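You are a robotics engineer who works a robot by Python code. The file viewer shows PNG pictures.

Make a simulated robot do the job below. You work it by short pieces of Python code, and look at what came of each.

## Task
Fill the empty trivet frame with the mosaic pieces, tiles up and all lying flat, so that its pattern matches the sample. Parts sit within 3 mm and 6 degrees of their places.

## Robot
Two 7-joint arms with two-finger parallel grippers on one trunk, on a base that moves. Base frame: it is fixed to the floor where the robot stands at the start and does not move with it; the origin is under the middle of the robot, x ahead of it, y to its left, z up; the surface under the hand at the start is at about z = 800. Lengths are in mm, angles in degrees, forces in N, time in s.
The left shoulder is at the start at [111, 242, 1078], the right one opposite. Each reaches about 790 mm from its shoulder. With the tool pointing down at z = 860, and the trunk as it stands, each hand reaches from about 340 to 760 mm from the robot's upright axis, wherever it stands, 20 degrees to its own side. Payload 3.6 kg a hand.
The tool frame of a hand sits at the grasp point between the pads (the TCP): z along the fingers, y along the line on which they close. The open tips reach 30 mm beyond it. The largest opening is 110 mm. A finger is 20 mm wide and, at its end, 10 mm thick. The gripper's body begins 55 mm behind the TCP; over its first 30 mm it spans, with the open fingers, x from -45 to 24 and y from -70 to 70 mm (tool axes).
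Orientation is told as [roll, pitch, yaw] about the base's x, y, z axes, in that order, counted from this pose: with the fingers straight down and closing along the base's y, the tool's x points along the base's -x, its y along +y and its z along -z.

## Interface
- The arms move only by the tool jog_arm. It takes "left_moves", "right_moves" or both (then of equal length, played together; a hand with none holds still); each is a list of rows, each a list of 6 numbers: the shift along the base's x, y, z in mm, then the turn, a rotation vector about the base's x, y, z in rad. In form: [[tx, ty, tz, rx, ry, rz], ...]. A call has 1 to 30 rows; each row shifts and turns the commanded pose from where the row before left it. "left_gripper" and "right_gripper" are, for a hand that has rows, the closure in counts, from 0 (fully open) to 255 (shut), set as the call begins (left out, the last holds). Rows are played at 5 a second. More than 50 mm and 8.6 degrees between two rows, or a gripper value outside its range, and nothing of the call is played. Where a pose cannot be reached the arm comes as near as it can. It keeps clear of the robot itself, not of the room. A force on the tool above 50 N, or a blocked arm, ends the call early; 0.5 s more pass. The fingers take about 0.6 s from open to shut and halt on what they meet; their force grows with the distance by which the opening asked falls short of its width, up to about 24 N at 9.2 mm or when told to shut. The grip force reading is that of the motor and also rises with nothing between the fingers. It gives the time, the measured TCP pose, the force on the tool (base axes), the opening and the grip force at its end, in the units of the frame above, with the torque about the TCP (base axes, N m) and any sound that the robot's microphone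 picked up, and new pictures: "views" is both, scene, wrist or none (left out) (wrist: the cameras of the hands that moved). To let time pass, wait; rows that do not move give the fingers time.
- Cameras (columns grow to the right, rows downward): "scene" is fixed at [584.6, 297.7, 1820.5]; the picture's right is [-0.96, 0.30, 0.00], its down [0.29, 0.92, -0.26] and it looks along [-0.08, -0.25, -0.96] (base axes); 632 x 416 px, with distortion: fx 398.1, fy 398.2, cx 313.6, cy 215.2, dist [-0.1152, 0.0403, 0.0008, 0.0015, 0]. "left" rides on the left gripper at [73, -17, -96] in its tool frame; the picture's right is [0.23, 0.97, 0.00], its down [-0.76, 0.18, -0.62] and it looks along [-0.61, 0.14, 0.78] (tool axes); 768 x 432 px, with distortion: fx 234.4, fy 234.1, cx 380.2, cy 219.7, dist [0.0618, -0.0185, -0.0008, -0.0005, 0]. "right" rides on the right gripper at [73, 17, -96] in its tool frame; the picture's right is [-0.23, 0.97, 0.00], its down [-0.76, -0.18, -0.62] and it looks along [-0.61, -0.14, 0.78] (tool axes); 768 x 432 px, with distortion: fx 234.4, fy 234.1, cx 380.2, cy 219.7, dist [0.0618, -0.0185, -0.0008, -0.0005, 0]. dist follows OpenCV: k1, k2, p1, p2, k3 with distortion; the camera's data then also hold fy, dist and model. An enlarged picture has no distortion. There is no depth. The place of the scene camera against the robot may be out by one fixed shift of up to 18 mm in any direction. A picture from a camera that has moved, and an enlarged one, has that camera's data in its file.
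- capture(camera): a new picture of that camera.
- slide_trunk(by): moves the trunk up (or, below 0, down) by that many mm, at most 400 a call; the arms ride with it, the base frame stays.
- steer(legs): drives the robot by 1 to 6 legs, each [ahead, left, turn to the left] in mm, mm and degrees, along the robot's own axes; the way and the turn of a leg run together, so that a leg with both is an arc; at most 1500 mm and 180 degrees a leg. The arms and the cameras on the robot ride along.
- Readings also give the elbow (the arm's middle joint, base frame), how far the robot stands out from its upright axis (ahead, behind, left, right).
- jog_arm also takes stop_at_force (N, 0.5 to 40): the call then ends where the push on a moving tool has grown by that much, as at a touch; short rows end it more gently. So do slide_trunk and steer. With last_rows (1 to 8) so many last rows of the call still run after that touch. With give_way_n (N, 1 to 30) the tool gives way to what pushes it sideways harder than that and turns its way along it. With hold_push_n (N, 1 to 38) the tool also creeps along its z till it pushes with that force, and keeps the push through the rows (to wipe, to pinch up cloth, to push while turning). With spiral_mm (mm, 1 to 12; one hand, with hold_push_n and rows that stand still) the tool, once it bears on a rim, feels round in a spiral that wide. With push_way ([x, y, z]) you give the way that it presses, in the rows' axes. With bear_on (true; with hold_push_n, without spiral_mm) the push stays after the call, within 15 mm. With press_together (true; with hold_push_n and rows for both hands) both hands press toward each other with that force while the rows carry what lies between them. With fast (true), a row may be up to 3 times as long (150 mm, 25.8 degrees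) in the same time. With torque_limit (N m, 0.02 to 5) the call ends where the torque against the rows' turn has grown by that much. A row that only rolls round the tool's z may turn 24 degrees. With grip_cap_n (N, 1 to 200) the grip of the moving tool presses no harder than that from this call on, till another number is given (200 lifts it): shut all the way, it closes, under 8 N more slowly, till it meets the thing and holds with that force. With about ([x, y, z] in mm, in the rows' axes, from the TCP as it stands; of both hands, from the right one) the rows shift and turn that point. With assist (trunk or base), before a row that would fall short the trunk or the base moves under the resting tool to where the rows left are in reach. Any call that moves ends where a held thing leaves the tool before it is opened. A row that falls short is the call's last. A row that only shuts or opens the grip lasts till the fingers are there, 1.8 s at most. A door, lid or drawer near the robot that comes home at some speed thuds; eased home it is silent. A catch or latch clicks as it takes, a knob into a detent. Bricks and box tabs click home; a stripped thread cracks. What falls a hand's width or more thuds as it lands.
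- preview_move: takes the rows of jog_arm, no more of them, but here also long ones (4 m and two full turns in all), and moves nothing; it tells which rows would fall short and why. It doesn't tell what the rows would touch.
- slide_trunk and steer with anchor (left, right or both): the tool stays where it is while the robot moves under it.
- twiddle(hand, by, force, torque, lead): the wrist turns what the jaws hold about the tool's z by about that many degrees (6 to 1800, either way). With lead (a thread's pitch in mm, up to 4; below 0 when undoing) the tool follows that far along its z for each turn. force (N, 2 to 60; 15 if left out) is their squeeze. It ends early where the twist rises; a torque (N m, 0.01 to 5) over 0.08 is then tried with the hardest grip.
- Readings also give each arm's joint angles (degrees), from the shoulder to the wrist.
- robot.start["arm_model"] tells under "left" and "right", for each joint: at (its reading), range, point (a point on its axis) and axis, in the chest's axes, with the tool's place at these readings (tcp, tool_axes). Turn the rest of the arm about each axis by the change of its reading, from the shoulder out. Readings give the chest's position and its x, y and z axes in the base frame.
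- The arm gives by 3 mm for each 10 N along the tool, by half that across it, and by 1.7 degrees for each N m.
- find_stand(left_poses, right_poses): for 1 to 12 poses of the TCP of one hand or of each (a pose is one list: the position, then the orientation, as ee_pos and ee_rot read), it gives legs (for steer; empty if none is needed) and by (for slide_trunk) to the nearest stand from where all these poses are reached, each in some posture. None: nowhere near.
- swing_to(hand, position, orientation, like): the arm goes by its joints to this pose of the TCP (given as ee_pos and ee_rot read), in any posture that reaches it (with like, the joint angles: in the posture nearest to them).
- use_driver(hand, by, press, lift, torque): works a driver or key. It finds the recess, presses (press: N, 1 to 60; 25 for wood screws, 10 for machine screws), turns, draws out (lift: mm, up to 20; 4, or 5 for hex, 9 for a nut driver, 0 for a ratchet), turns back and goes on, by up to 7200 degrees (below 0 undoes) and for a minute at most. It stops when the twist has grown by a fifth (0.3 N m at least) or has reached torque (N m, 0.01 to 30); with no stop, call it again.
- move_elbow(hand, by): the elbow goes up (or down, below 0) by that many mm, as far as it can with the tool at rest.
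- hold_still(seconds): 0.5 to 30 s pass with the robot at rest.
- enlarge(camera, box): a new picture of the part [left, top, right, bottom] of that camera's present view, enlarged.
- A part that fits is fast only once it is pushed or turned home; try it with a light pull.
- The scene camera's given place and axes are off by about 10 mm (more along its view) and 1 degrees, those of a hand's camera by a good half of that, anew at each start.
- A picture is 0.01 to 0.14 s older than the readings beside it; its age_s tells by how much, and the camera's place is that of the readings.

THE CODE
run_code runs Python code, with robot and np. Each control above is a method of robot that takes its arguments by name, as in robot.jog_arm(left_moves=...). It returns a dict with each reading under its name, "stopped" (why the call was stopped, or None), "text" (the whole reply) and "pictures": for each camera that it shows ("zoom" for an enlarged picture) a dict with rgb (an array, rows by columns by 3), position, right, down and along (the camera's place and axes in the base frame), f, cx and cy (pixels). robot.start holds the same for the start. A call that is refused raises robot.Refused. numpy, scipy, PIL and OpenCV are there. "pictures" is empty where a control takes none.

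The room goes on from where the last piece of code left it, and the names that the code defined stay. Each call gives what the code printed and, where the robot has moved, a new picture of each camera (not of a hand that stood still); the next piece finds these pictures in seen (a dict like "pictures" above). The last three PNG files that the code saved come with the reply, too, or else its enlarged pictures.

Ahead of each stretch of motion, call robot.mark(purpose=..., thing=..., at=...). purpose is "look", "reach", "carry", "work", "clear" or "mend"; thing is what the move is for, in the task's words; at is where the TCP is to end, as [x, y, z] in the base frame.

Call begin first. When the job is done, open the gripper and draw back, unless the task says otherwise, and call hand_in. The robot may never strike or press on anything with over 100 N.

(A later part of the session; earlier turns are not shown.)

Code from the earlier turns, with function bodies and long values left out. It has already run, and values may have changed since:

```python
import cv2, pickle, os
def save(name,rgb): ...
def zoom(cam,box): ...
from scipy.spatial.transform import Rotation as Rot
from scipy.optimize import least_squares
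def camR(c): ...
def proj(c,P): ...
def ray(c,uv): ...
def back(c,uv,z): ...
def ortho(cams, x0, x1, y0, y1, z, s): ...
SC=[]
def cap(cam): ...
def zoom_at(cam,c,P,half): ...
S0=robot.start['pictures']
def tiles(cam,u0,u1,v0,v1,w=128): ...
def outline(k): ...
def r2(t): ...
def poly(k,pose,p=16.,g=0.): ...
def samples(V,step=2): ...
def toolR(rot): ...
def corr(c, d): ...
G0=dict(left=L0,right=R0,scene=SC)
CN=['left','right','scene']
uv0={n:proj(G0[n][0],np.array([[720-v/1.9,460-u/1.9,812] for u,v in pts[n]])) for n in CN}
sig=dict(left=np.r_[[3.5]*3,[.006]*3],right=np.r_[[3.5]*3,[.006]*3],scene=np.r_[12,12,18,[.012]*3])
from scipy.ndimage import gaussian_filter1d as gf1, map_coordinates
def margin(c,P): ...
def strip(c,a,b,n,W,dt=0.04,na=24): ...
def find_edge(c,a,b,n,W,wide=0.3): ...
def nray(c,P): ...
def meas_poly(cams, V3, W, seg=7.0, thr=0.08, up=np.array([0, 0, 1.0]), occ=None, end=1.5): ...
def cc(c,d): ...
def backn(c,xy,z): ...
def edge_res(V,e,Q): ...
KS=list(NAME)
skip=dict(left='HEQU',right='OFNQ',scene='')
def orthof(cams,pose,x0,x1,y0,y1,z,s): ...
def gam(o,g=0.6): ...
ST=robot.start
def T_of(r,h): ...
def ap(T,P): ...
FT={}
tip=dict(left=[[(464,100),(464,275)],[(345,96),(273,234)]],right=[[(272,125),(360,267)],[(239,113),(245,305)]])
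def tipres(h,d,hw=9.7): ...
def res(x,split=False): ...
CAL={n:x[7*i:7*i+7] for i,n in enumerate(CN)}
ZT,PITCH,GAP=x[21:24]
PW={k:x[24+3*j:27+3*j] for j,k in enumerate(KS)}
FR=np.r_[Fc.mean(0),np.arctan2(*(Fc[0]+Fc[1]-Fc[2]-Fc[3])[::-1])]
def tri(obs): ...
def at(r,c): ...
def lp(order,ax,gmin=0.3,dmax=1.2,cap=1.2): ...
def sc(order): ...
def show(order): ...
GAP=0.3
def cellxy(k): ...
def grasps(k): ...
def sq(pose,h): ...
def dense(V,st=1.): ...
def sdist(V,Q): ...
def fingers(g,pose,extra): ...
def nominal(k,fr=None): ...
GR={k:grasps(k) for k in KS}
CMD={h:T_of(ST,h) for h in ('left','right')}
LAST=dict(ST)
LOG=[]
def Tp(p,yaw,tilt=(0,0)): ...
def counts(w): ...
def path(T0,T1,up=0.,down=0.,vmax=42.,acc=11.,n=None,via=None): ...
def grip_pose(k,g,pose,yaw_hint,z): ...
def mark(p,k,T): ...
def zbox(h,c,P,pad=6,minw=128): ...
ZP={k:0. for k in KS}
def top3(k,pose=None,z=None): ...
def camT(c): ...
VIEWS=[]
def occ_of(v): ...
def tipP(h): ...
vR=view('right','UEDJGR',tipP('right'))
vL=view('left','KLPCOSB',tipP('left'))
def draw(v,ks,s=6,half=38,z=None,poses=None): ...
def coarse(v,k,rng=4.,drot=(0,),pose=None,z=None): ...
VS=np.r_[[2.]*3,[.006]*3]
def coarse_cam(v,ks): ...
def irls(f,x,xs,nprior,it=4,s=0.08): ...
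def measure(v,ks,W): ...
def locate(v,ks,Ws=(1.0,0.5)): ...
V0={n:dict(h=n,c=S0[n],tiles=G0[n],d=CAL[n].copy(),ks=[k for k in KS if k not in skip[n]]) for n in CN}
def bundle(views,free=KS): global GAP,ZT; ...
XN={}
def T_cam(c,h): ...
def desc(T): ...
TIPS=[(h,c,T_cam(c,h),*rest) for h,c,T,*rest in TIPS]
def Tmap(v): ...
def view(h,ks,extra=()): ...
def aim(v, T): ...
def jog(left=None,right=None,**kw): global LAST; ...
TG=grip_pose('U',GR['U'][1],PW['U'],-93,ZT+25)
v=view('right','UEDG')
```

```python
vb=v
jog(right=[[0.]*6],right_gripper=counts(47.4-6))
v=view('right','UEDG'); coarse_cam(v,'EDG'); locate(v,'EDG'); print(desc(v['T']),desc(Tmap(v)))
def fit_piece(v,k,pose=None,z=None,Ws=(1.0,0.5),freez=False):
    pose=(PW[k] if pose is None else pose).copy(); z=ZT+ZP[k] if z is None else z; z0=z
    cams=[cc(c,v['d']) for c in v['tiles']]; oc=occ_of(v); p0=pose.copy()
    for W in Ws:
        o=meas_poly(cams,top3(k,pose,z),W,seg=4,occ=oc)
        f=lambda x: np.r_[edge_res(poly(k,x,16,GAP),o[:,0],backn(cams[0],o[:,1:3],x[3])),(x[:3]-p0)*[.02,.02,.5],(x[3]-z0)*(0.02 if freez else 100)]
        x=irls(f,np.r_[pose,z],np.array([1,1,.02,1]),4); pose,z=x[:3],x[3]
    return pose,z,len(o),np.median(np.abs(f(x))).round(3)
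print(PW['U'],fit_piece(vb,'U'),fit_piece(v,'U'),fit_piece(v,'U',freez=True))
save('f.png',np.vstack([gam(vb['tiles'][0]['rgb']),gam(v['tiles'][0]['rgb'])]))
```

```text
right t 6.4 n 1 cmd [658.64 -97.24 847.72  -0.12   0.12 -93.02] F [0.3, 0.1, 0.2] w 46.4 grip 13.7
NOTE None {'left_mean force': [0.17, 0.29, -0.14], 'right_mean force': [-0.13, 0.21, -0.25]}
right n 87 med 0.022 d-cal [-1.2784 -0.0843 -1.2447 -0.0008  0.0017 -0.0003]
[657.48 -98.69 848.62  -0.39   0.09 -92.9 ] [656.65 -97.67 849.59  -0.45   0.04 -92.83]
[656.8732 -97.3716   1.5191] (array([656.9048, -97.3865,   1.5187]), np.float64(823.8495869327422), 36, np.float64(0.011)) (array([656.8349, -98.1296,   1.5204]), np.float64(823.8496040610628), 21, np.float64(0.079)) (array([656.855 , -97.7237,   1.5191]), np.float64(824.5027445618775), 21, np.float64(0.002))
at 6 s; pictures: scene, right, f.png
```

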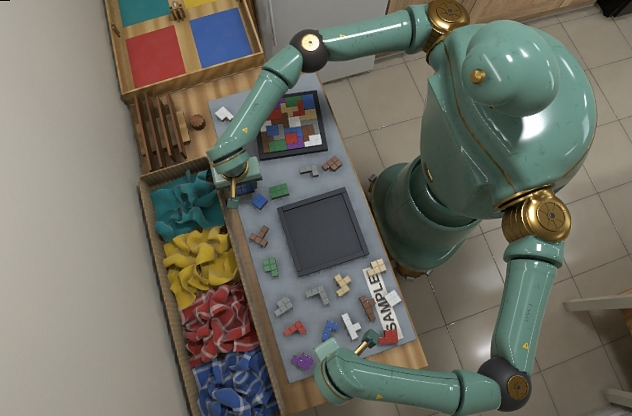

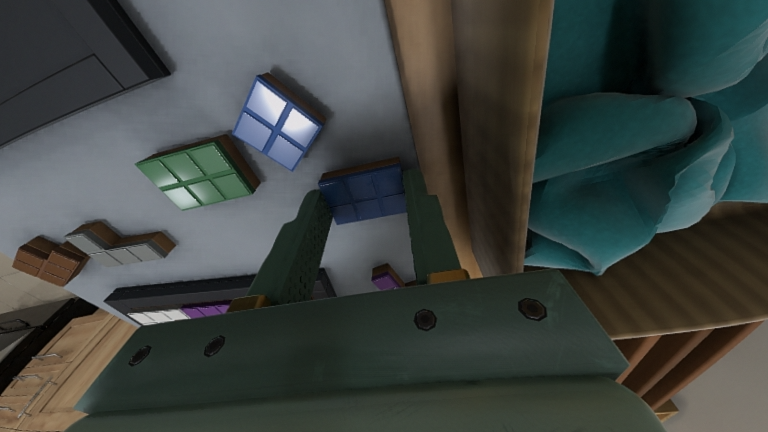

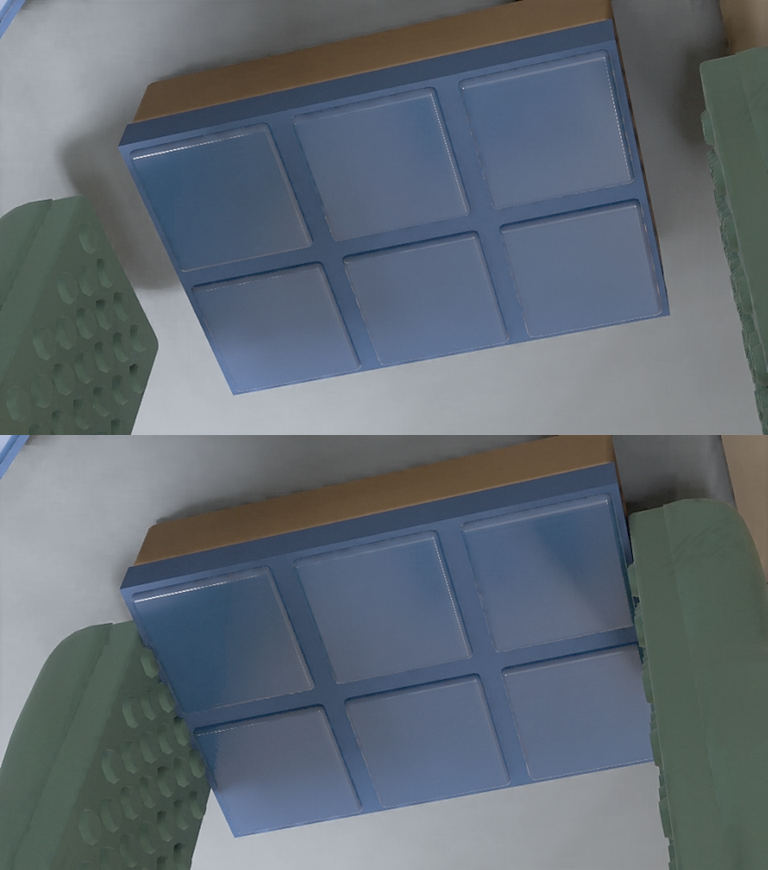

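```python
vg=v
FP=np.array([93.8,80.3,0.8,0.,-9.])  # outer half, inner half, edge radius, top over ZT, floor over ZT
def fline(cpos,fr,fp,side,kind):
    a=fr[2]+side*np.pi/2; n=np.array([np.cos(a),np.sin(a)]); u=(cpos[:2]-fr[:2])@n; ho,hi,rho,zf,zb=fp
    if kind==0: c=np.array([ho-rho,ZT+zf-rho]); sg=1; ok=u<ho-3
    elif kind==1: c=np.array([hi+rho,ZT+zb+rho]); sg=-1; ok=(hi-u)/(cpos[2]-ZT)>0.17
    else: c=np.array([ho-rho,ZT-13+rho]); sg=1; ok=(u-ho)/(cpos[2]-ZT)>0.15
    tn=(c[0]-u)/(cpos[2]-c[1])
    return n,c[0]+sg*rho*np.sqrt(1+tn*tn),c[1],ok and abs(tn)<1.8
def piece_occ(cpos,P,ks,extra=()):
    for V,z in [(poly(k,PW[k],16,GAP),ZT+ZP[k]) for k in ks]+list(extra):
        Q=np.concatenate([(P+(cpos-P)*((zz-P[:,2])/(cpos[2]-P[:,2]))[:,None])[:,:2] for zz in (z+.5,z-6,z-13) if zz>=P[0,2]-1.0] or [np.zeros((1,2))])
        if np.abs(Q-V.mean(0)).max(1).min()<45 and sdist(V,Q).min()<0: return True
    return False
PLACED=[]
def meas_frame(v,W,seg=10.):
    cams=[cc(c,v['d']) for c in v['tiles']]; oc=occ_of(v); out=[]; cp=cams[0]['position']
    for side in range(4):
        for kind in (0,1):
            n,u,z,ok=fline(cp,FR,FP,side,kind)
            if not ok: continue
            n3=np.r_[n,0]; d=np.array([-n[1],n[0],0]); o=np.r_[FR[:2]+n*u,z]; L=70 if kind==1 else 75
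            for t in np.arange(-L,L-1,seg):
                A=o+d*t;B=o+d*(t+seg); box=np.array([A+n3*(W+1),A-n3*(W+1),B+n3*(W+1),B-n3*(W+1)])
                if ((box-cp)@cams[0]['along']).min()<20: continue
                ms=[c['f'] if margin(c,box)>1 else 0 for c in cams]; i=int(np.argmax(ms))
                if ms[i]==0 or (oc and oc(None,box)) or piece_occ(cp,box,v.get('placed',[]),v.get('held',[])): continue
                f=find_edge(cams[i],A,B,n3,W)
                if f and f[1]>0.15: out.append([side*3+kind,*nray(cams[i],(A+B)/2+n3*f[0]),f[0],f[1],i,t])
    return np.array(out).reshape(-1,7)
def frame_res(c,o,fr,fp):
    r=np.zeros(len(o))
    for e in np.unique(o[:,0]).astype(int):
        m=o[:,0]==e; n,u,z,_=fline(c['position'],fr,fp,e//3,e%3); r[m]=(backn(c,o[m,1:3],z)-fr[:2])@n-u
    return r
Fc=back(cc(SC[0],V0['scene']['d']),uv0['scene'][:4],ZT)[:,:2]
FR=np.r_[Fc.mean(0),np.arctan2(*(Fc[0]+Fc[1]-Fc[2]-Fc[3])[::-1])]
def fit_frame(vs,Ws=(1.0,0.5)):
    global FR,FP
    for W in Ws:
        obs=[(cc(v['tiles'][0],v['d']),meas_frame(v,W)) for v in vs]
        f=lambda x: np.concatenate([frame_res(c,o,x[:3],x[3:]) for c,o in obs]+[(x[3:]-[93.8,80.3,0.8,0,-9])*[.1,.1,.5,.3,.3]])
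        x=irls(f,np.r_[FR,FP],np.array([1,1,.01,1,1,1,1,1]),5); FR,FP=x[:3],x[3:]
    print(FR,FP)
    for c,o in obs:
        r=frame_res(c,o,FR,FP); print({(int(e)//3,int(e)%3):(int((o[:,0]==e).sum()),round(float(np.median(r[o[:,0]==e])),2)) for e in np.unique(o[:,0])})
fit_frame(list(V0.values()))
```

```text
[494.3909  75.3055   0.0144] [94.0185 80.1843  0.8979  0.5643 -8.0468]
{(0, 0): (5, 0.24), (0, 1): (5, 0.21), (3, 0): (14, 0.0), (3, 1): (12, 0.0)}
{(0, 0): (6, 0.06), (0, 1): (7, 0.06), (1, 0): (15, -0.04), (1, 1): (14, -0.03)}
{(2, 0): (15, 0.03), (2, 1): (14, 0.03), (3, 0): (15, -0.04), (3, 1): (14, -0.05)}
at 6 s; pictures: none, as the robot has not moved
```

```python
def Tpc(pose,z):
    T=np.eye(4); T[:2,:2]=r2(pose[2]); T[:3,3]=[pose[0],pose[1],z]; return T
def dT(x):
    T=np.eye(4); T[:3,:3]=Rot.from_rotvec(x[3:]).as_matrix(); T[:3,3]=x[:3]; return T
def pdesc(T): return np.r_[T[:3,3],Rot.from_matrix(T[:3,:3]).as_euler('zyx',degrees=True)[::-1]].round(2)
def fit_held(v,k,T0,Ws=(1.0,0.5,0.3),tsig=0.01):
    cams=[cc(c,v['d']) for c in v['tiles']]; oc0=occ_of(v); V=poly(k,[0,0,0],16,GAP); V3=np.c_[V,np.zeros(len(V))]; x=np.zeros(6); c=cams[0]
    def oc(c,b):
        m=np.array([b[0]+b[1],b[0]+b[1],b[2]+b[3],b[2]+b[3]])/2; return oc0(c,m+(b-m)*0.6)
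    use=[max(cams,key=lambda c:c['f']*(margin(c,ap(T0,V3))>5)+margin(c,ap(T0,V3))*.01)]
    for W in Ws:
        T=T0@dT(x); o=meas_poly(use,ap(T,V3),W,seg=2.5,occ=oc,up=T[:3,2],end=0.8); D=np.c_[o[:,1:3]*c['f0']/c['f'],np.ones(len(o))]@camR(c)
        def f(x):
            Ti=np.linalg.inv(T0@dT(x)); p=ap(Ti,c['position']); d=D@Ti[:3,:3].T; Q=p+d*(-p[2]/d[:,2])[:,None]
            return np.r_[edge_res(V,o[:,0],Q[:,:2]),x/np.r_[2,2,1,tsig,tsig,.05]*0.05]
        x=irls(f,x,np.r_[1,1,1,.01,.01,.01],6,s=0.04)
    r=f(x)[:-6]; v['hob']=(o,r)
    print('held',k,pdesc(T0@dT(x)),'moved',x[:3].round(2),np.degrees(x[3:]).round(2),{int(e):(int((o[:,0]==e).sum()),round(float(np.median(r[o[:,0]==e])),2)) for e in np.unique(o[:,0])})
    return T0@dT(x)
p,z,_,_=fit_piece(vg,'U',freez=True)
TP=fit_held(vg,'U',Tpc(p,z)); HELD=np.linalg.inv(Tmap(vg))@TP
ZIN=5.0
def slot(k,off=(0,0),dz=0.,dth=0.):
    p=nominal(k); p[:2]+=r2(FR[2])@np.array(off,float); p[2]+=dth; return Tpc(p,ZT+ZIN+dz)
TH=slot('U',(1.5,1.5),12)@np.linalg.inv(HELD)
rows=path(CMD['right'],aim(vg,TH),55,35); P=np.cumsum(np.array(rows)[:,:3],0); print(P.round(0)); print(robot.preview_move(right_moves=rows)['text'])
mark('carry','U',slot('U')@np.linalg.inv(HELD))
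jog(right=rows)
```

```text
held U [656.81 -97.68 824.57   0.05  -0.06  87.08] moved [0.04 0.05 0.06] [-0.06 -0.05  0.04] {0: (1, 0.0), 1: (18, -0.0), 2: (1, 0.0), 3: (17, 0.0)}
[[  -0.    0.    6.]
 [  -3.    1.   20.]
 [ -14.    7.   33.]
 [ -31.   16.   40.]
 [ -51.   27.   44.]
 [ -71.   37.   46.]
 [ -90.   48.   47.]
 [-110.   58.   47.]
 [-130.   68.   47.]
 [-149.   79.   47.]
 [-169.   89.   45.]
 [-189.   99.   43.]
 [-206.  108.   39.]
 [-218.  115.   33.]
 [-224.  118.   22.]
 [-224.  118.   16.]]
every row is in reach
right t 10.0 n 16 cmd [ 434.7    20.47  864.01    0.4     0.58 -179.27] F [0.6, 0.1, 0.3] w 46.4 grip 14.1
at 10 s; pictures: scene, right
```

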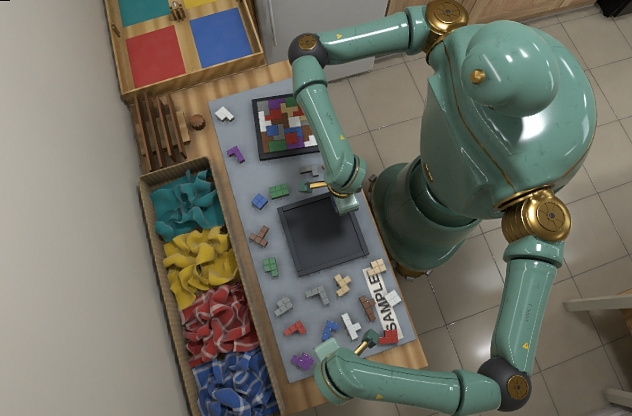

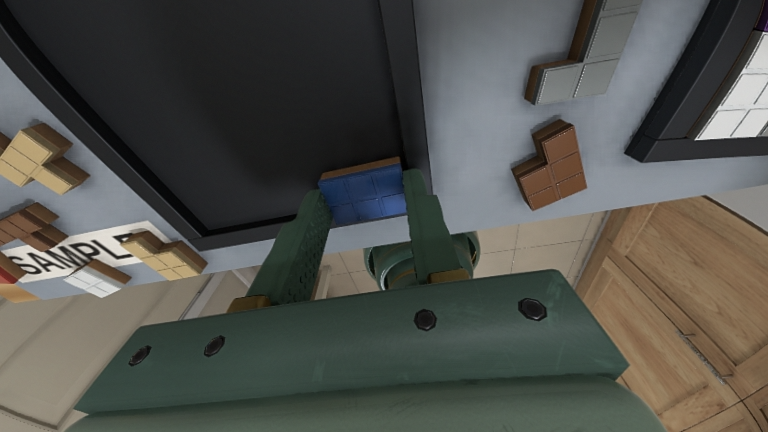

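```python
def frame_tiles(v,w=230):
    c=corr(v['c'],v['d']); oc=occ_of(v); P=dense(sq(FR,87),8); P=np.c_[P,np.full(len(P),ZT-2)]
    P=P[((P-c['position'])@c['along']>30)]; P=P[np.linalg.norm((P-c['position'])[:,:2],axis=1)<230]
    P=P[[not(oc and oc(None,p[None])) for p in P]]; uv=proj(c,P); H,W=c['rgb'].shape[:2]
    uv=uv[(uv[:,0]>5)&(uv[:,0]<W-5)&(uv[:,1]>5)&(uv[:,1]<H-5)]; hh=w*H/W
    G=np.stack(np.meshgrid(np.linspace(w/2,W-w/2,40),np.linspace(hh/2,H-hh/2,30)),-1).reshape(-1,2)
    while len(uv)>2:
        ins=(np.abs(uv[None]-G[:,None])<[w/2-14,hh/2-10]).all(-1); i=ins.sum(1).argmax()
        if ins[i].sum()<3: break
        m=(uv[ins[i]].min(0)+uv[ins[i]].max(0))/2; m=np.clip(m,[w/2,hh/2],[W-w/2,H-hh/2])
        v['tiles'].append(zoom(v['h'],[max(m[0]-w/2,0),max(m[1]-hh/2,0),min(m[0]+w/2,W),min(m[1]+hh/2,H)])); uv=uv[~ins[i]]
def held3(k): 
    V=poly(k,[0,0,0],16,GAP); return np.c_[V,np.zeros(len(V))]
def held_tile(v,k):
    T=Tmap(v)@HELD; P=ap(T,held3(k)); v['tiles'].append(zbox(v['h'],corr(v['c'],v['d']),np.r_[P,P-[0,0,13]],pad=8))
v=view('right','GRMT'); held_tile(v,'U'); frame_tiles(v); coarse_cam(v,'GRMT'); locate(v,'GRMT')
TP=fit_held(v,'U',Tmap(v)@HELD); print('want',pdesc(slot('U',(1.5,1.5),12)))
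v['held']=[(ap(TP,held3('U'))[:,:2],TP[2,3])]
vU=v
fit_frame(list(V0.values())+[v])
save('f.png',gam(orthof([cc(c,v['d']) for c in v['tiles']],FR,-110,60,-110,110,ZT-8,6),0.6))
```

```text
right n 107 med 0.021 d-cal [ 0.0577  1.2901  0.2984 -0.0005  0.0004 -0.0004]
held U [432.71  20.67 840.85   0.29  -0.21   0.88] moved [ 0.44 -0.33  0.67] [-0.06 -0.41  0.04] {0: (1, 0.01), 1: (18, -0.0), 2: (2, 0.0), 3: (16, 0.0)}
want [432.68  19.91 840.85  -0.     0.     0.82]
[494.4271  75.3116   0.0144] [93.9568 80.2331  0.9089  0.6812 -8.1705]
{(0, 0): (5, 0.16), (0, 1): (5, 0.21), (3, 0): (14, -0.01), (3, 1): (12, 0.04)}
{(0, 0): (6, 0.02), (0, 1): (7, 0.04), (1, 0): (15, -0.03), (1, 1): (14, -0.03)}
{(2, 0): (15, 0.11), (2, 1): (14, 0.03), (3, 0): (15, -0.01), (3, 1): (14, -0.06)}
{(1, 0): (11, 0.01), (1, 1): (12, 0.0), (2, 0): (7, -0.07), (2, 1): (4, -0.06), (3, 0): (7, -0.06)}
at 10 s; pictures: f.png
```

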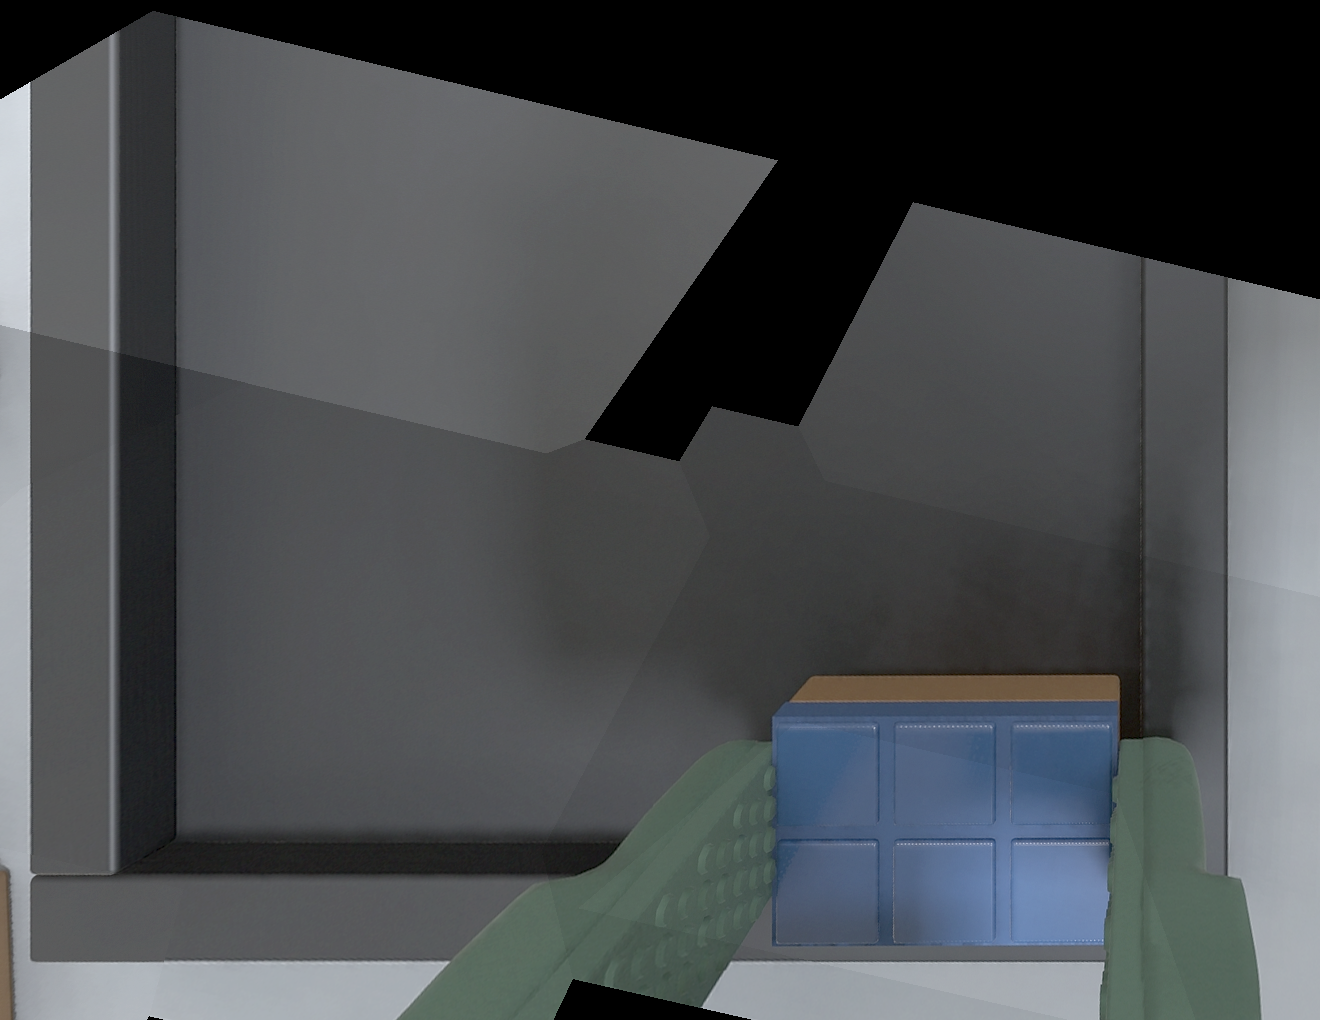

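```python
def orthoT(v,T,hx,hy,s,k):
    cams=[cc(c,v['d']) for c in v['tiles']]; c=max(cams,key=lambda c:c['f']*(margin(c,ap(T,held3(k)))>5)+margin(c,ap(T,held3(k)))*.01)
    X,Y=np.meshgrid(hx-(np.arange(int(2*hx*s))+.5)/s,hy-(np.arange(int(2*hy*s))+.5)/s,indexing='ij')
    uv=proj(c,ap(T,np.stack([X,Y,0*X],-1))).astype(np.float32); o=gam(cv2.remap(c['rgb'],uv[...,0],uv[...,1],cv2.INTER_CUBIC),.7)
    for q in dense(poly(k,[0,0,0],16,GAP),2): o[int((hx-q[0])*s),int((hy-q[1])*s)]=(255,0,0)
    return o
save('f.png',np.vstack([orthoT(w,Tmap(w)@HELD,20,34,16,'U') for w in (vg,vU)]))
```

```text
at 10 s; pictures: f.png
```

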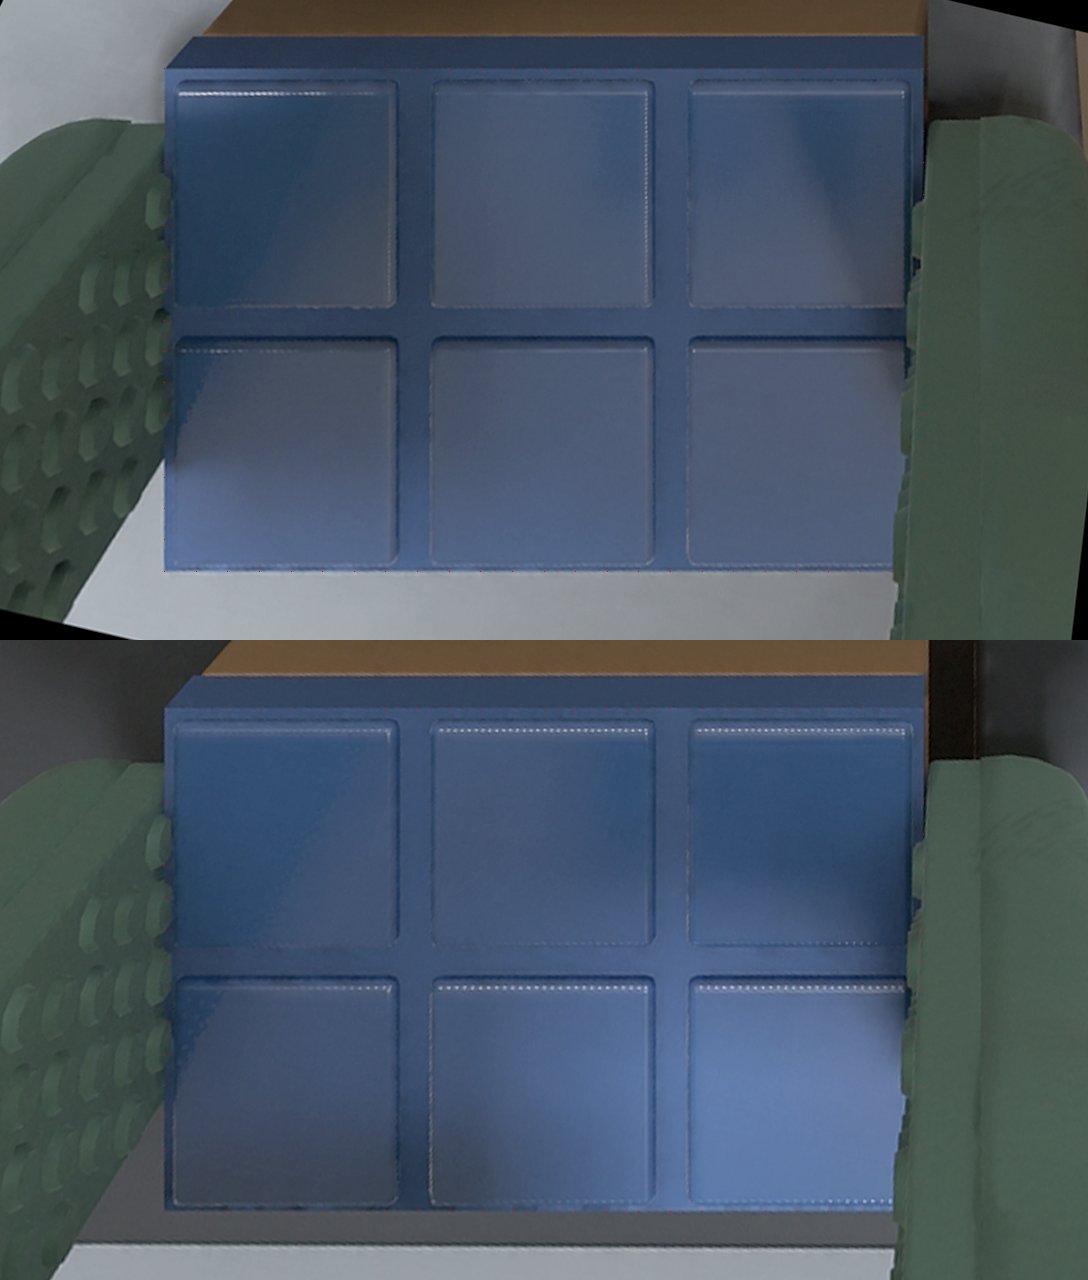

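```python
def best_tile(v,P):
    return max([cc(c,v['d']) for c in v['tiles']],key=lambda c:c['f']*(margin(c,P)>5)+margin(c,P)*.01)
def align(v0,T0,v1,T1,k,s=8,show=True):
    V=poly(k,[0,0,0],16,GAP); lo=V.min(0)-3; hi=V.max(0)+3
    X,Y=np.meshgrid(np.arange(lo[0],hi[0],1/s),np.arange(lo[1],hi[1],1/s),indexing='ij'); P=np.stack([X,Y,0*X],-1)
    m=(sdist(V,P.reshape(-1,3)[:,:2])<0.6).reshape(X.shape)
    for v,T in ((v0,T0),(v1,T1)):
        oc=occ_of(v); sub=P[::8,::8]; o=np.array([[oc(None,ap(T,p[None])) for p in row] for row in sub]).astype(np.uint8)
        m&=np.kron(cv2.dilate(o,np.ones((5,5))),np.ones((8,8)))[:X.shape[0],:X.shape[1]]==0
    cs=[best_tile(v0,ap(T0,held3(k))),best_tile(v1,ap(T1,held3(k)))]; gs=[np.log(c['rgb'].astype(np.float32).mean(-1)+10) for c in cs]
    def img(i,T,sg):
        uv=proj(cs[i],ap(T,P)); o=map_coordinates(gs[i],[uv[...,1],uv[...,0]],order=1,mode='nearest')
        d=cv2.GaussianBlur(o,(0,0),sg)-cv2.GaussianBlur(o,(0,0),sg*2)
        return (d/np.sqrt(cv2.GaussianBlur(d*d,(0,0),sg*3)+.006**2))[m]
    x=np.zeros(6); xs=np.r_[1,1,1,.02,.02,.02]*20
    for sg in (5,2.5,1.2):
        a=img(0,T0,sg); f=lambda x: np.r_[img(1,T1@dT(x),sg)-a,x/np.r_[1,1,1,.02,.02,.05]*2]
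        x=irls(f,x,xs,6,it=4,s=0.4)
    if show: print('align',k,pdesc(T1@dT(x)),'moved',x[:3].round(2),np.degrees(x[3:]).round(2),'ncc',np.corrcoef(img(1,T1@dT(x),sg),a)[0,1].round(3))
    return T1@dT(x)
locate(vb,'EDG'); pb=fit_piece(vb,'U',freez=True); print(pb); pb=fit_piece(vb,'U')[0]
Tb=Tpc(pb,ZT); Tg=align(vb,Tb,vg,Tb,'U'); H2=np.linalg.inv(Tmap(vg))@Tg
Th=align(vg,Tg,vU,Tmap(vU)@H2,'U'); print(pdesc(Tmap(vU)@H2),pdesc(Tmap(vU)@HELD))
```

```text
right n 86 med 0.016 d-cal [-1.0487  0.1008 -1.2713 -0.001   0.0019 -0.    ]
(array([657.0438, -97.3473,   1.518 ]), np.float64(824.1384017179091), 36, np.float64(0.008))
align U [656.75 -97.75 824.46   0.11  -0.01  87.05] moved [-0.24  0.16  0.61] [-0.01 -0.11  0.08] ncc 0.793
align U [432.97  20.94 841.05   0.06  -1.36   0.87] moved [ 0.77 -0.11  0.97] [-0.36 -1.5   0.06] ncc 0.427
[432.2   21.05 840.08   0.39   0.14   0.81] [432.27  21.   840.19   0.34   0.2    0.84]
at 10 s; pictures: none, as the robot has not moved
```

```python
HELD=H2; ZIN=4.85
def locate(v,ks,Ws=(1.0,0.5),frame=False,quiet=False):
    d0=CAL[v['h']]
    for W in Ws:
        ob=v['ob']=measure(v,ks,W); of=v['of']=meas_frame(v,W) if frame else np.zeros((0,7))
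        def f(x):
            c=cc(v['tiles'][0],np.r_[x,d0[6]])
            return np.concatenate([edge_res(poly(k,PW[k],16,GAP),o[:,0],backn(c,o[:,1:3],ZT+ZP[k])) for k,o in ob.items()]+[frame_res(c,of,FR,FP),(x-d0[:6])/VS*0.1])
        v['d']=np.r_[irls(f,v['d'][:6],VS,6),d0[6]]; r=f(v['d'][:6])
    if not quiet: print(v['h'],'n',len(r),'med',np.median(np.abs(r)).round(3),'tool',desc(Tmap(v)),'-cmd',(desc(Tmap(v))-desc(v['cmd'])).round(2))
def rel(k,T):
    d=pdesc(T); n=nominal(k); return np.r_[r2(-FR[2])@(d[:2]-n[:2]),d[2]-ZT-ZIN,d[3:5],(d[5]-np.degrees(n[2])+180)%360-180].round(2)
def frame_chk(v):
    o=meas_frame(v,0.6); r=frame_res(cc(v['tiles'][0],v['d']),o,FR,FP); print('frame',{(int(e)//3,int(e)%3):(int((o[:,0]==e).sum()),round(float(np.median(r[o[:,0]==e])),2)) for e in np.unique(o[:,0])})
print(rel('U',Tmap(vU)@HELD),desc(Tmap(vU))-desc(vU['cmd']))
T1=slot('U',(0.7,0.7),1.6)@np.linalg.inv(HELD)
jog(right=path(CMD['right'],aim(vU,T1),acc=3),stop_at_force=5)
v=view('right','GRMT'); held_tile(v,'U'); frame_tiles(v); coarse_cam(v,'GRMT'); locate(v,'GRMT'); TP=Tmap(v)@HELD; v['held']=[(ap(TP,held3('U'))[:,:2],TP[2,3])]
frame_chk(v); print(rel('U',TP)); fit_held(v,'U',TP); save('f.png',orthoT(v,TP,24,38,10,'U'))
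```

```text
[ 1.    2.64 11.38  0.39  0.14 -0.01] [-2.32  0.51  1.2   0.01  0.13  0.2 ]
right t 11.0 n 4 cmd [ 434.37   18.7   854.23    0.01    0.44 -179.25] F [-0.2, -0.5, 0.6] w 46.4 grip 14.2
right n 97 med 0.02 tool [ 431.97   19.68  856.41   -0.23    0.45 -179.01] -cmd [-2.4   0.98  2.18 -0.24  0.01  0.24]
frame {(1, 0): (10, 0.02), (1, 1): (11, 0.0), (2, 0): (7, -0.1), (2, 1): (4, -0.01), (3, 0): (7, -0.04)}
[ 0.68  1.06  2.58 -0.25 -0.12  0.05]
held U [432.11  19.37 831.55  -0.36  -0.06   0.94] moved [ 0.2  -0.11  0.27] [-0.11  0.06  0.07] {0: (1, 0.0), 1: (18, 0.0), 2: (1, 0.0), 3: (17, 0.0)}
at 11 s; pictures: scene, right, f.png
```

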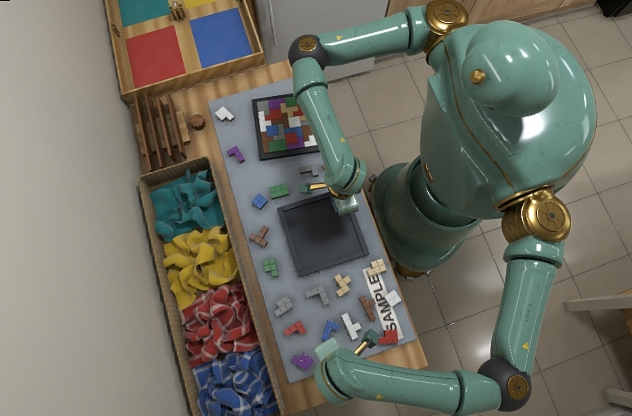

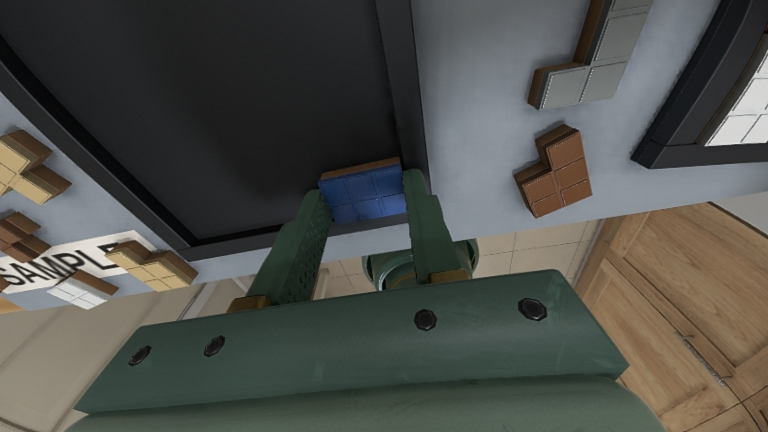

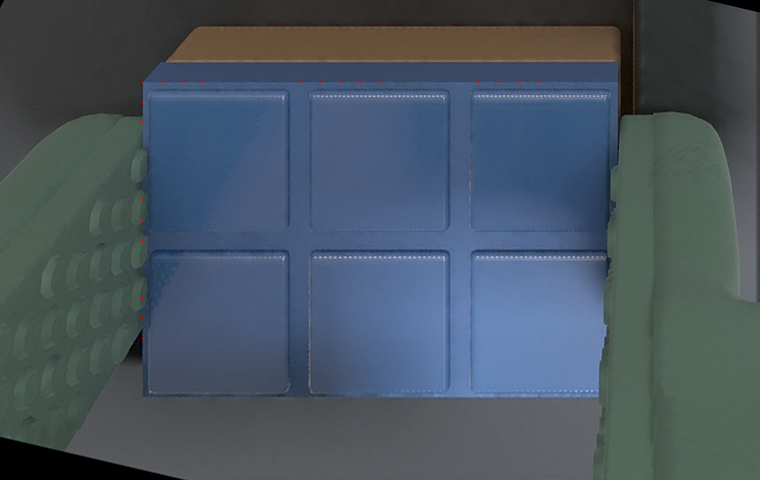

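```python
T1=slot('U',(-0.1,-0.1),1.6); T1[:3,:3]=TP[:3,:3]; T1=T1@np.linalg.inv(HELD)
jog(right=path(CMD['right'],aim(v,T1),n=2))
v=view('right','GRMT'); held_tile(v,'U'); frame_tiles(v); coarse_cam(v,'GRMT'); locate(v,'GRMT'); TP=Tmap(v)@HELD; v['held']=[(ap(TP,held3('U'))[:,:2],TP[2,3])]
frame_chk(v); print(rel('U',TP)); fit_held(v,'U',TP); save('f.png',orthoT(v,TP,24,38,6,'U'))
```

```text
right t 11.8 n 2 cmd [ 433.6    17.53  853.25    0.01    0.44 -179.25] F [-0.6, -0.4, -0.3] w 46.4 grip 14.5
right n 95 med 0.017 tool [ 431.2    18.14  855.     -0.19    0.42 -179.03] -cmd [-2.4   0.61  1.75 -0.2  -0.02  0.22]
frame {(1, 0): (10, 0.02), (1, 1): (11, -0.01), (2, 0): (9, -0.1), (2, 1): (5, -0.03), (3, 0): (7, -0.06)}
[-0.09 -0.45  1.17 -0.2  -0.14  0.03]
held U [431.4   17.8  830.22  -0.34  -0.16   0.94] moved [ 0.25 -0.16  0.35] [-0.13 -0.01  0.09] {0: (1, 0.0), 1: (18, 0.0), 2: (1, 0.0), 3: (14, 0.0)}
at 12 s; pictures: scene, f.png
```

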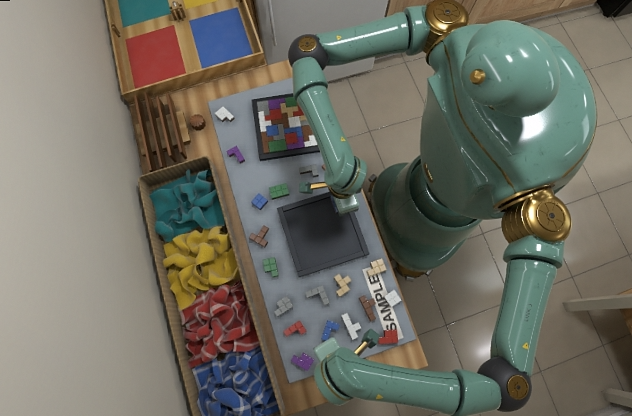

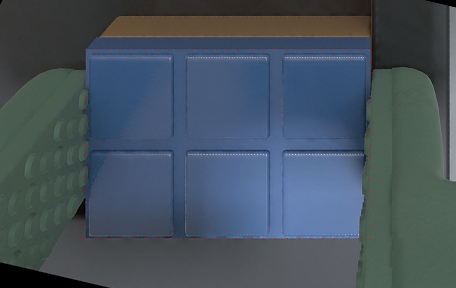

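```python
vpre=v
mark('clear','U',Tmap(v))
jog(right=[[0.]*6],right_gripper=counts(47.4+8))
v=view('right','GRMT'); held_tile(v,'U'); frame_tiles(v); coarse_cam(v,'GRMT'); locate(v,'GRMT')
PW['U']=np.r_[TP[:2,3],np.radians(pdesc(TP)[5])]; ZP['U']=ZIN; PLACED.append('U'); v['placed']=list(PLACED); frame_chk(v)
for fz in (False,True):
    p=fit_piece(v,'U',freez=fz); print(p,rel('U',Tpc(p[0],p[1])))
print(rel('U',align(vpre,TP,v,Tpc(PW['U'],ZT+ZIN),'U')))
save('f.png',orthoT(v,Tpc(p[0],p[1]),28,38,12,'U'))
```

```text
right t 12.5 n 1 cmd [ 433.6    17.53  853.25    0.01    0.44 -179.25] F [0.2, 0.2, -0.6] w 55.6 grip 0.1
NOTE None {'left_mean force': [0.14, 0.02, -0.08], 'right_mean force': [0.04, -0.01, 0.05]}
right n 95 med 0.02 tool [ 431.24   17.73  854.89   -0.2     0.46 -179.05] -cmd [-2.36  0.2   1.64 -0.21  0.02  0.2 ]
frame {(1, 0): (9, 0.03), (1, 1): (10, 0.0), (2, 0): (8, -0.11), (2, 1): (4, -0.04), (3, 0): (5, -0.07)}
(array([431.2975,  17.9972,   0.012 ]), np.float64(828.6995956147663), 36, np.float64(0.026)) [ 0.06 -0.4   0.   -0.    0.   -0.13]
(array([431.3754,  17.9668,   0.0125]), np.float64(828.8358691609678), 36, np.float64(0.014)) [ 0.14 -0.43  0.14 -0.    0.   -0.1 ]
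align U [431.31  17.98 828.84  -0.03  -0.3    0.77] moved [0.17 0.03 0.14] [-0.03 -0.3  -0.08] ncc 0.767
[ 0.07 -0.42  0.14 -0.03 -0.3  -0.05]
at 13 s; pictures: scene, right, f.png
```

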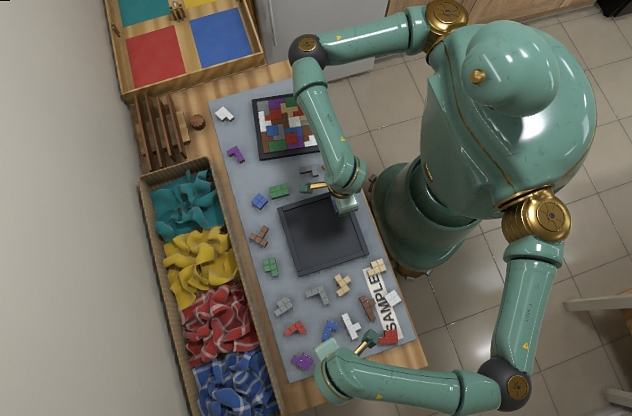

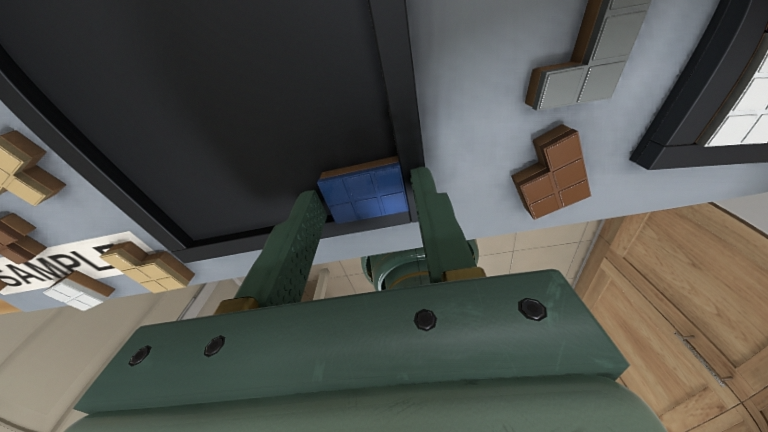

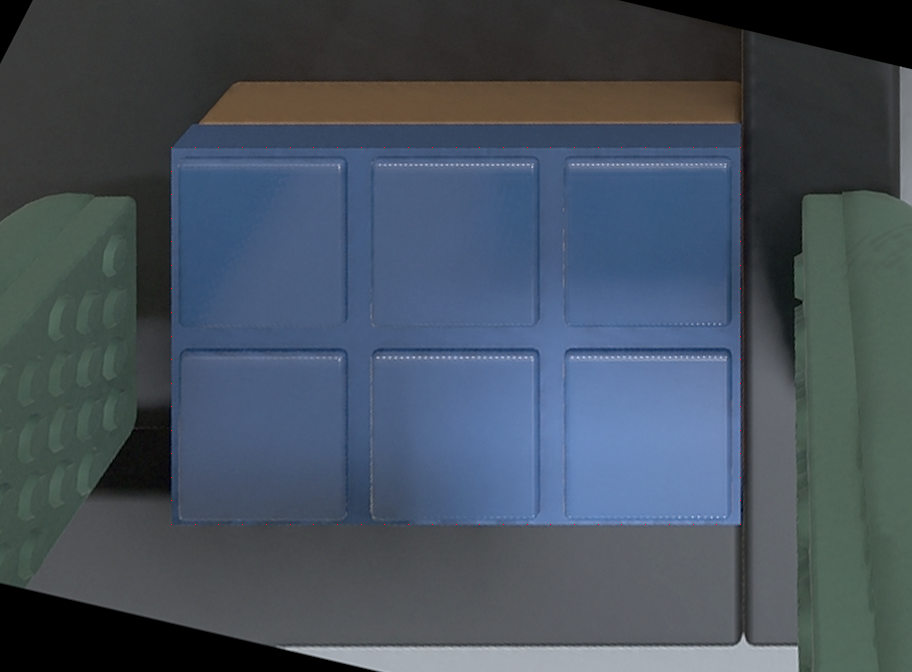

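```python
PW['U']=p[0]
for pad in (3,8,9,13,20,30,50):
    w=dict(v); w['tiles']=[zbox('right',corr(v['c'],v['d']),top3('U'),pad=pad)]
    q=fit_piece(w,'U',freez=True); q2=fit_piece(w,'U',z=ZT+5); print(pad,w['tiles'][0]['f'],w['tiles'][0]['rgb'].shape,rel('U',Tpc(q[0],q[1])),q[3],rel('U',Tpc(q2[0],q2[1])))
save('f.png',w['tiles'][0]['rgb'][::4,::4])
```

```text
3 1414.2 (435, 768, 3) [ 0.05 -0.4   0.02 -0.    0.   -0.07] 0.01 [ 0.12 -0.43  0.15 -0.    0.   -0.06]
8 1360.6 (435, 768, 3) [ 0.07 -0.41  0.12 -0.    0.   -0.08] 0.007 [ 0.09 -0.41  0.15 -0.    0.   -0.07]
9 1325.0 (435, 768, 3) [ 0.07 -0.43  0.06 -0.    0.   -0.07] 0.016 [ 0.12 -0.45  0.15 -0.    0.   -0.06]
13 1201.5 (435, 768, 3) [ 0.1  -0.42  0.12 -0.    0.   -0.07] 0.009 [ 0.12 -0.43  0.15 -0.    0.   -0.07]
20 1033.0 (435, 768, 3) [ 0.11 -0.42  0.12 -0.    0.   -0.08] 0.009 [ 0.13 -0.43  0.15 -0.    0.   -0.08]
30 862.6 (435, 768, 3) [ 0.12 -0.42  0.11 -0.    0.   -0.07] 0.011 [ 0.14 -0.43  0.15 -0.    0.   -0.06]
50 647.4 (435, 768, 3) [ 0.15 -0.43  0.13 -0.    0.   -0.09] 0.017 [ 0.16 -0.43  0.15 -0.    0.   -0.09]
at 13 s; pictures: f.png
```

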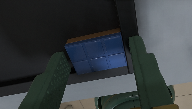

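```python
ZIN=5.0; ZP['U']=ZIN; vrel=v
D4=[];D13=[]
for w in (vR,vL,vb,vU,vrel):
    cams=[cc(c,w['d']) for c in w['tiles']]; cp=cams[0]['position']; oc=occ_of(w)
    for k in w['ks']:
        if k=='U': continue
        pose=fit_piece(w,k)[0]
        for dz,D in ((4,D4),(13,D13)):
            V=top3(k,pose,ZT-dz)
            o=meas_poly(cams,V,0.8,seg=5,occ=lambda c,b: oc(c,b) or piece_occ(cp,b[[0,2]],[k]))
            for e in np.unique(o[:,0]).astype(int):
                d=V[(e+1)%len(V)]-V[e]; n=np.cross(d,[0,0,1])/np.linalg.norm(d); tn=(cp-V[e])@n/(cp[2]-V[e][2])
                if 0.15<tn<1.3 and (o[:,0]==e).sum()>2: D.append((tn,np.median(o[o[:,0]==e,3])))
print(np.array(sorted(D4)).T.round(2)); print(np.array(sorted(D13)).T.round(2))
```

```text
[[ 0.18  0.19  0.19  0.3   0.3   0.3   0.32  0.32  0.34  0.39  0.43  0.43  0.45  0.48  0.56  0.6   0.64  0.64  0.65  0.66  0.67  0.68  0.72  0.74
   0.76  0.81  0.85  1.17]
 [-0.76 -0.77 -0.78 -0.01  0.15 -0.04  0.02  0.04  0.21  0.07  0.01 -0.02  0.03  0.05  0.22  0.1   0.11  0.09  0.04  0.02  0.12  0.42  0.44  0.07
   0.13  0.14  0.17  0.26]]
[[ 0.17  0.17  0.18  0.2   0.2   0.23  0.28  0.29  0.29  0.29  0.29  0.3   0.32  0.36  0.41  0.42  0.43  0.46  0.52  0.57  0.6   0.61  0.62  0.63
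   0.63  0.64  0.67  0.71  0.71  0.76  0.79  1.1 ]
 [-0.12 -0.14 -0.13 -0.16 -0.16 -0.15 -0.19 -0.17 -0.22 -0.23 -0.16 -0.2  -0.15 -0.21 -0.31 -0.25 -0.23 -0.27  0.01  0.28 -0.25 -0.23  0.19 -0.25
   0.25 -0.23 -0.23 -0.17 -0.16 -0.25 -0.25 -0.26]]
at 13 s; pictures: none, as the robot has not moved
```

```python
import glob
def quiet_pics(): save('n.png',np.zeros((2,2,3)))
def fit_held(v,k,T0,Ws=(0.8,0.4,0.3),sg=(2,2,1,.01,.01,.05),show=True):
    oc0=occ_of(v); V=poly(k,[0,0,0],16,GAP); V3=held3(k); x=np.zeros(6); c=best_tile(v,ap(T0,np.r_[V3,V3-[0,0,13]]))
    def oc(c,b):
        m=np.array([b[0]+b[1],b[0]+b[1],b[2]+b[3],b[2]+b[3]])/2; return oc0(c,m+(b-m)*0.6)
    dd=np.roll(V,-1,0)-V; N=np.c_[dd[:,1],-dd[:,0]]/np.linalg.norm(dd,axis=1)[:,None]
    for W in Ws:
        T=T0@dT(x); Ti0=np.linalg.inv(T); cp=ap(Ti0,c['position']); tn=((cp[:2]-V)*N).sum(1)/(cp[2]+13)
        def ocb(c,b):
            q=ap(Ti0,b[[0,2]]); Q=np.concatenate([(q+(cp-q)*t/(cp[2]+13))[:,:2] for t in (0,3,6,9,13.5)])
            return oc0(c,b) or sdist(V,Q).min()<1.0
        o=meas_poly([c],ap(T,V3),W,seg=2.5,occ=oc,up=T[:3,2],end=0.8)
        ob=meas_poly([c],ap(T,V3-[0,0,12.6]),W+.15,seg=3.5,occ=ocb,up=T[:3,2],end=2,thr=0.2); ob=ob[tn[ob[:,0].astype(int)]>0.17]
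        z=np.r_[np.zeros(len(o)),np.full(len(ob),-13.)]; off=np.r_[np.zeros(len(o)),np.interp(tn[ob[:,0].astype(int)],[.15,.3,.45,1.2],[-.12,-.18,-.24,-.25])]
        t_=tn[o[:,0].astype(int)]; wt=np.r_[np.where((t_>0.003)&(t_<0.1),0.2,1),np.full(len(ob),0.7)]
        o=np.r_[o,ob]; D=np.c_[o[:,1:3]*c['f0']/c['f'],np.ones(len(o))]@camR(c)
        def f(x):
            Ti=np.linalg.inv(T0@dT(x)); p=ap(Ti,c['position']); d=D@Ti[:3,:3].T; Q=p+d*((z-p[2])/d[:,2])[:,None]
            return np.r_[(edge_res(V,o[:,0],Q[:,:2])-off)*wt,x/np.array(sg)*0.08]
        x=irls(f,x,np.r_[1,1,1,.01,.01,.01],6,s=0.05)
    r=f(x)[:-6]/wt; E=o[:,0]+100*(z<0)
    if show: print('held',k,'moved',x[:3].round(2),np.degrees(x[3:]).round(2),{int(e):(int((E==e).sum()),round(float(np.median(r[E==e])),2)) for e in np.unique(E)})
    return T0@dT(x)
def measure(v,ks,W):
    cams=[cc(c,v['d']) for c in v['tiles']]; oc0=occ_of(v); cp=cams[0]['position']
    oc=lambda c,b: (oc0 is not None and oc0(c,b)) or piece_occ(cp,b,[],v.get('held',[]))
    return {k:meas_poly(cams,top3(k),W,seg=5,occ=oc) for k in ks}
def look(h,held=None,focus=None,frame=True,w=200):
    c=cap(h); v=dict(h=h,c=c,tiles=[],T=T_cam(c,h),w=LAST[h+'_gripper_width'],cmd=CMD[h].copy(),q=LAST[h+'_joint angles'],d=CAL[h].copy(),placed=list(PLACED),t=LAST['t'])
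    c2=corr(c,v['d']); oc=occ_of(v); H,W=c['rgb'].shape[:2]; hh=w*H/W
    def vis(P,rng):
        P=P[((P-c2['position'])@c2['along']>40)&(np.linalg.norm((P-c2['position'])[:,:2],axis=1)<rng)]
        if not len(P): return np.zeros((0,2))
        q=(P-c2['position'])@camR(c2).T; P=P[np.linalg.norm(q[:,:2],axis=1)/q[:,2]<2]
        P=P[np.array([not oc(None,p[None]) for p in P],bool)]; uv=proj(c2,P)
        return uv[(uv[:,0]>6)&(uv[:,0]<W-6)&(uv[:,1]>6)&(uv[:,1]<H-6)]
    U=[];ks=[]
    for k in KS:
        if k==held: continue
        P=dense(poly(k,PW[k]),6); uv=vis(np.c_[P,np.full(len(P),ZT+ZP[k])],240)
        if len(uv)>0.5*len(P): ks.append(k); U.append(uv)
    if frame:
        P=dense(sq(FR,87),6); U.append(vis(np.c_[P,np.full(len(P),ZT-2)],230))
    uv=np.concatenate(U+[np.zeros((0,2))]); G=np.stack(np.meshgrid(np.linspace(w/2,W-w/2,40),np.linspace(hh/2,H-hh/2,30)),-1).reshape(-1,2)
    while len(uv)>2:
        ins=(np.abs(uv[None]-G[:,None])<[w/2-6,hh/2-6]).all(-1); i=ins.sum(1).argmax()
        if ins[i].sum()<5: break
        m=(uv[ins[i]].min(0)+uv[ins[i]].max(0))/2; m=np.clip(m,[w/2,hh/2],[W-w/2,H-hh/2])
        v['tiles'].append(zoom(h,[max(m[0]-w/2,0),max(m[1]-hh/2,0),min(m[0]+w/2,W),min(m[1]+hh/2,H)])); uv=uv[~ins[i]]
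    v['ks']=ks; v['mat']=[k for k in ks if k not in PLACED]
    if held:
        held_tile(v,held); T=Tmap(v)@HELD; v['held']=[(ap(T,held3(held)*1.08)[:,:2],T[2,3])]
    if focus: v['tiles'].append(zbox(h,c2,np.r_[top3(focus),top3(focus)-[0,0,13]],pad=8))
    VIEWS.append(v)
    if v['mat']:
        coarse_cam(v,v['mat']); locate(v,v['mat'],Ws=(1.0,),quiet=True); locate(v,v['mat'],Ws=(0.7,0.4),frame=frame)
    elif frame: locate(v,[],Ws=(2.5,1.0,0.4),frame=True)
    print('  marks',''.join(ks),len(v['tiles'])); quiet_pics()
    return v
OFFS={'right':np.r_[-2,0,1.7,-0.2,0,0.15],'left':np.r_[-1.5,-1,1.5,0,0,0]}
def cmd_for(h,T):
    C=T.copy(); C[:3,3]-=OFFS[h][:3]; C[:3,:3]=Rot.from_rotvec(-np.radians(OFFS[h][3:])).as_matrix()@T[:3,:3]; return C
def reach(h,k,gi,yaw,depth=4.5,extra=12,other=None):
    global CUR,vb
    g=GR[k][gi]; TG=grip_pose(k,g,PW[k],yaw,ZT+30-depth); CUR=dict(h=h,k=k,g=g,TG=TG)
    rows=path(CMD[h],cmd_for(h,TG),40,50); kw={h:rows}
    if other: kw.update(other)
    pv=robot.preview_move(**{a+'_moves':list(b)+[[0.]*6]*(max(map(len,kw.values()))-len(b)) for a,b in kw.items()})['text']; assert 'every row' in pv,pv
    mark('reach',k,TG); r=jog(**kw,**{h+'_gripper':counts(g['w']+extra)}); assert not r['stopped']
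    vb=look(h,focus=k); e=desc(Tmap(vb))-desc(TG); e[5]=(e[5]+180)%360-180; print('grasp error',e.round(2)); return e
e=reach('right','Q',1,-62)
```

```text
right t 15.0 n 20 cmd [ 660.5  -326.89  847.65    0.2    -0.    -62.1 ] F [-0.3, 1.0, 0.7] w 44.0 grip 0.0
NOTE stopped in row 11 (right hand): the held thing left the tool; the commanded pose is now the measured one {'stopped in row 11 (right hand)': 'the held thing left the tool; the commanded pose is now the measured one'}
Traceback (most recent call last):
  File "code37", line 73, in <module>
    e=reach('right','Q',1,-62)
  File "code37", line 71, in reach
    mark('reach',k,TG); r=jog(**kw,**{h+'_gripper':counts(g['w']+extra)}); assert not r['stopped']
                                                                                  ^^^^^^^^^^^^^^^^
AssertionError
at 15 s; pictures: scene, right
```

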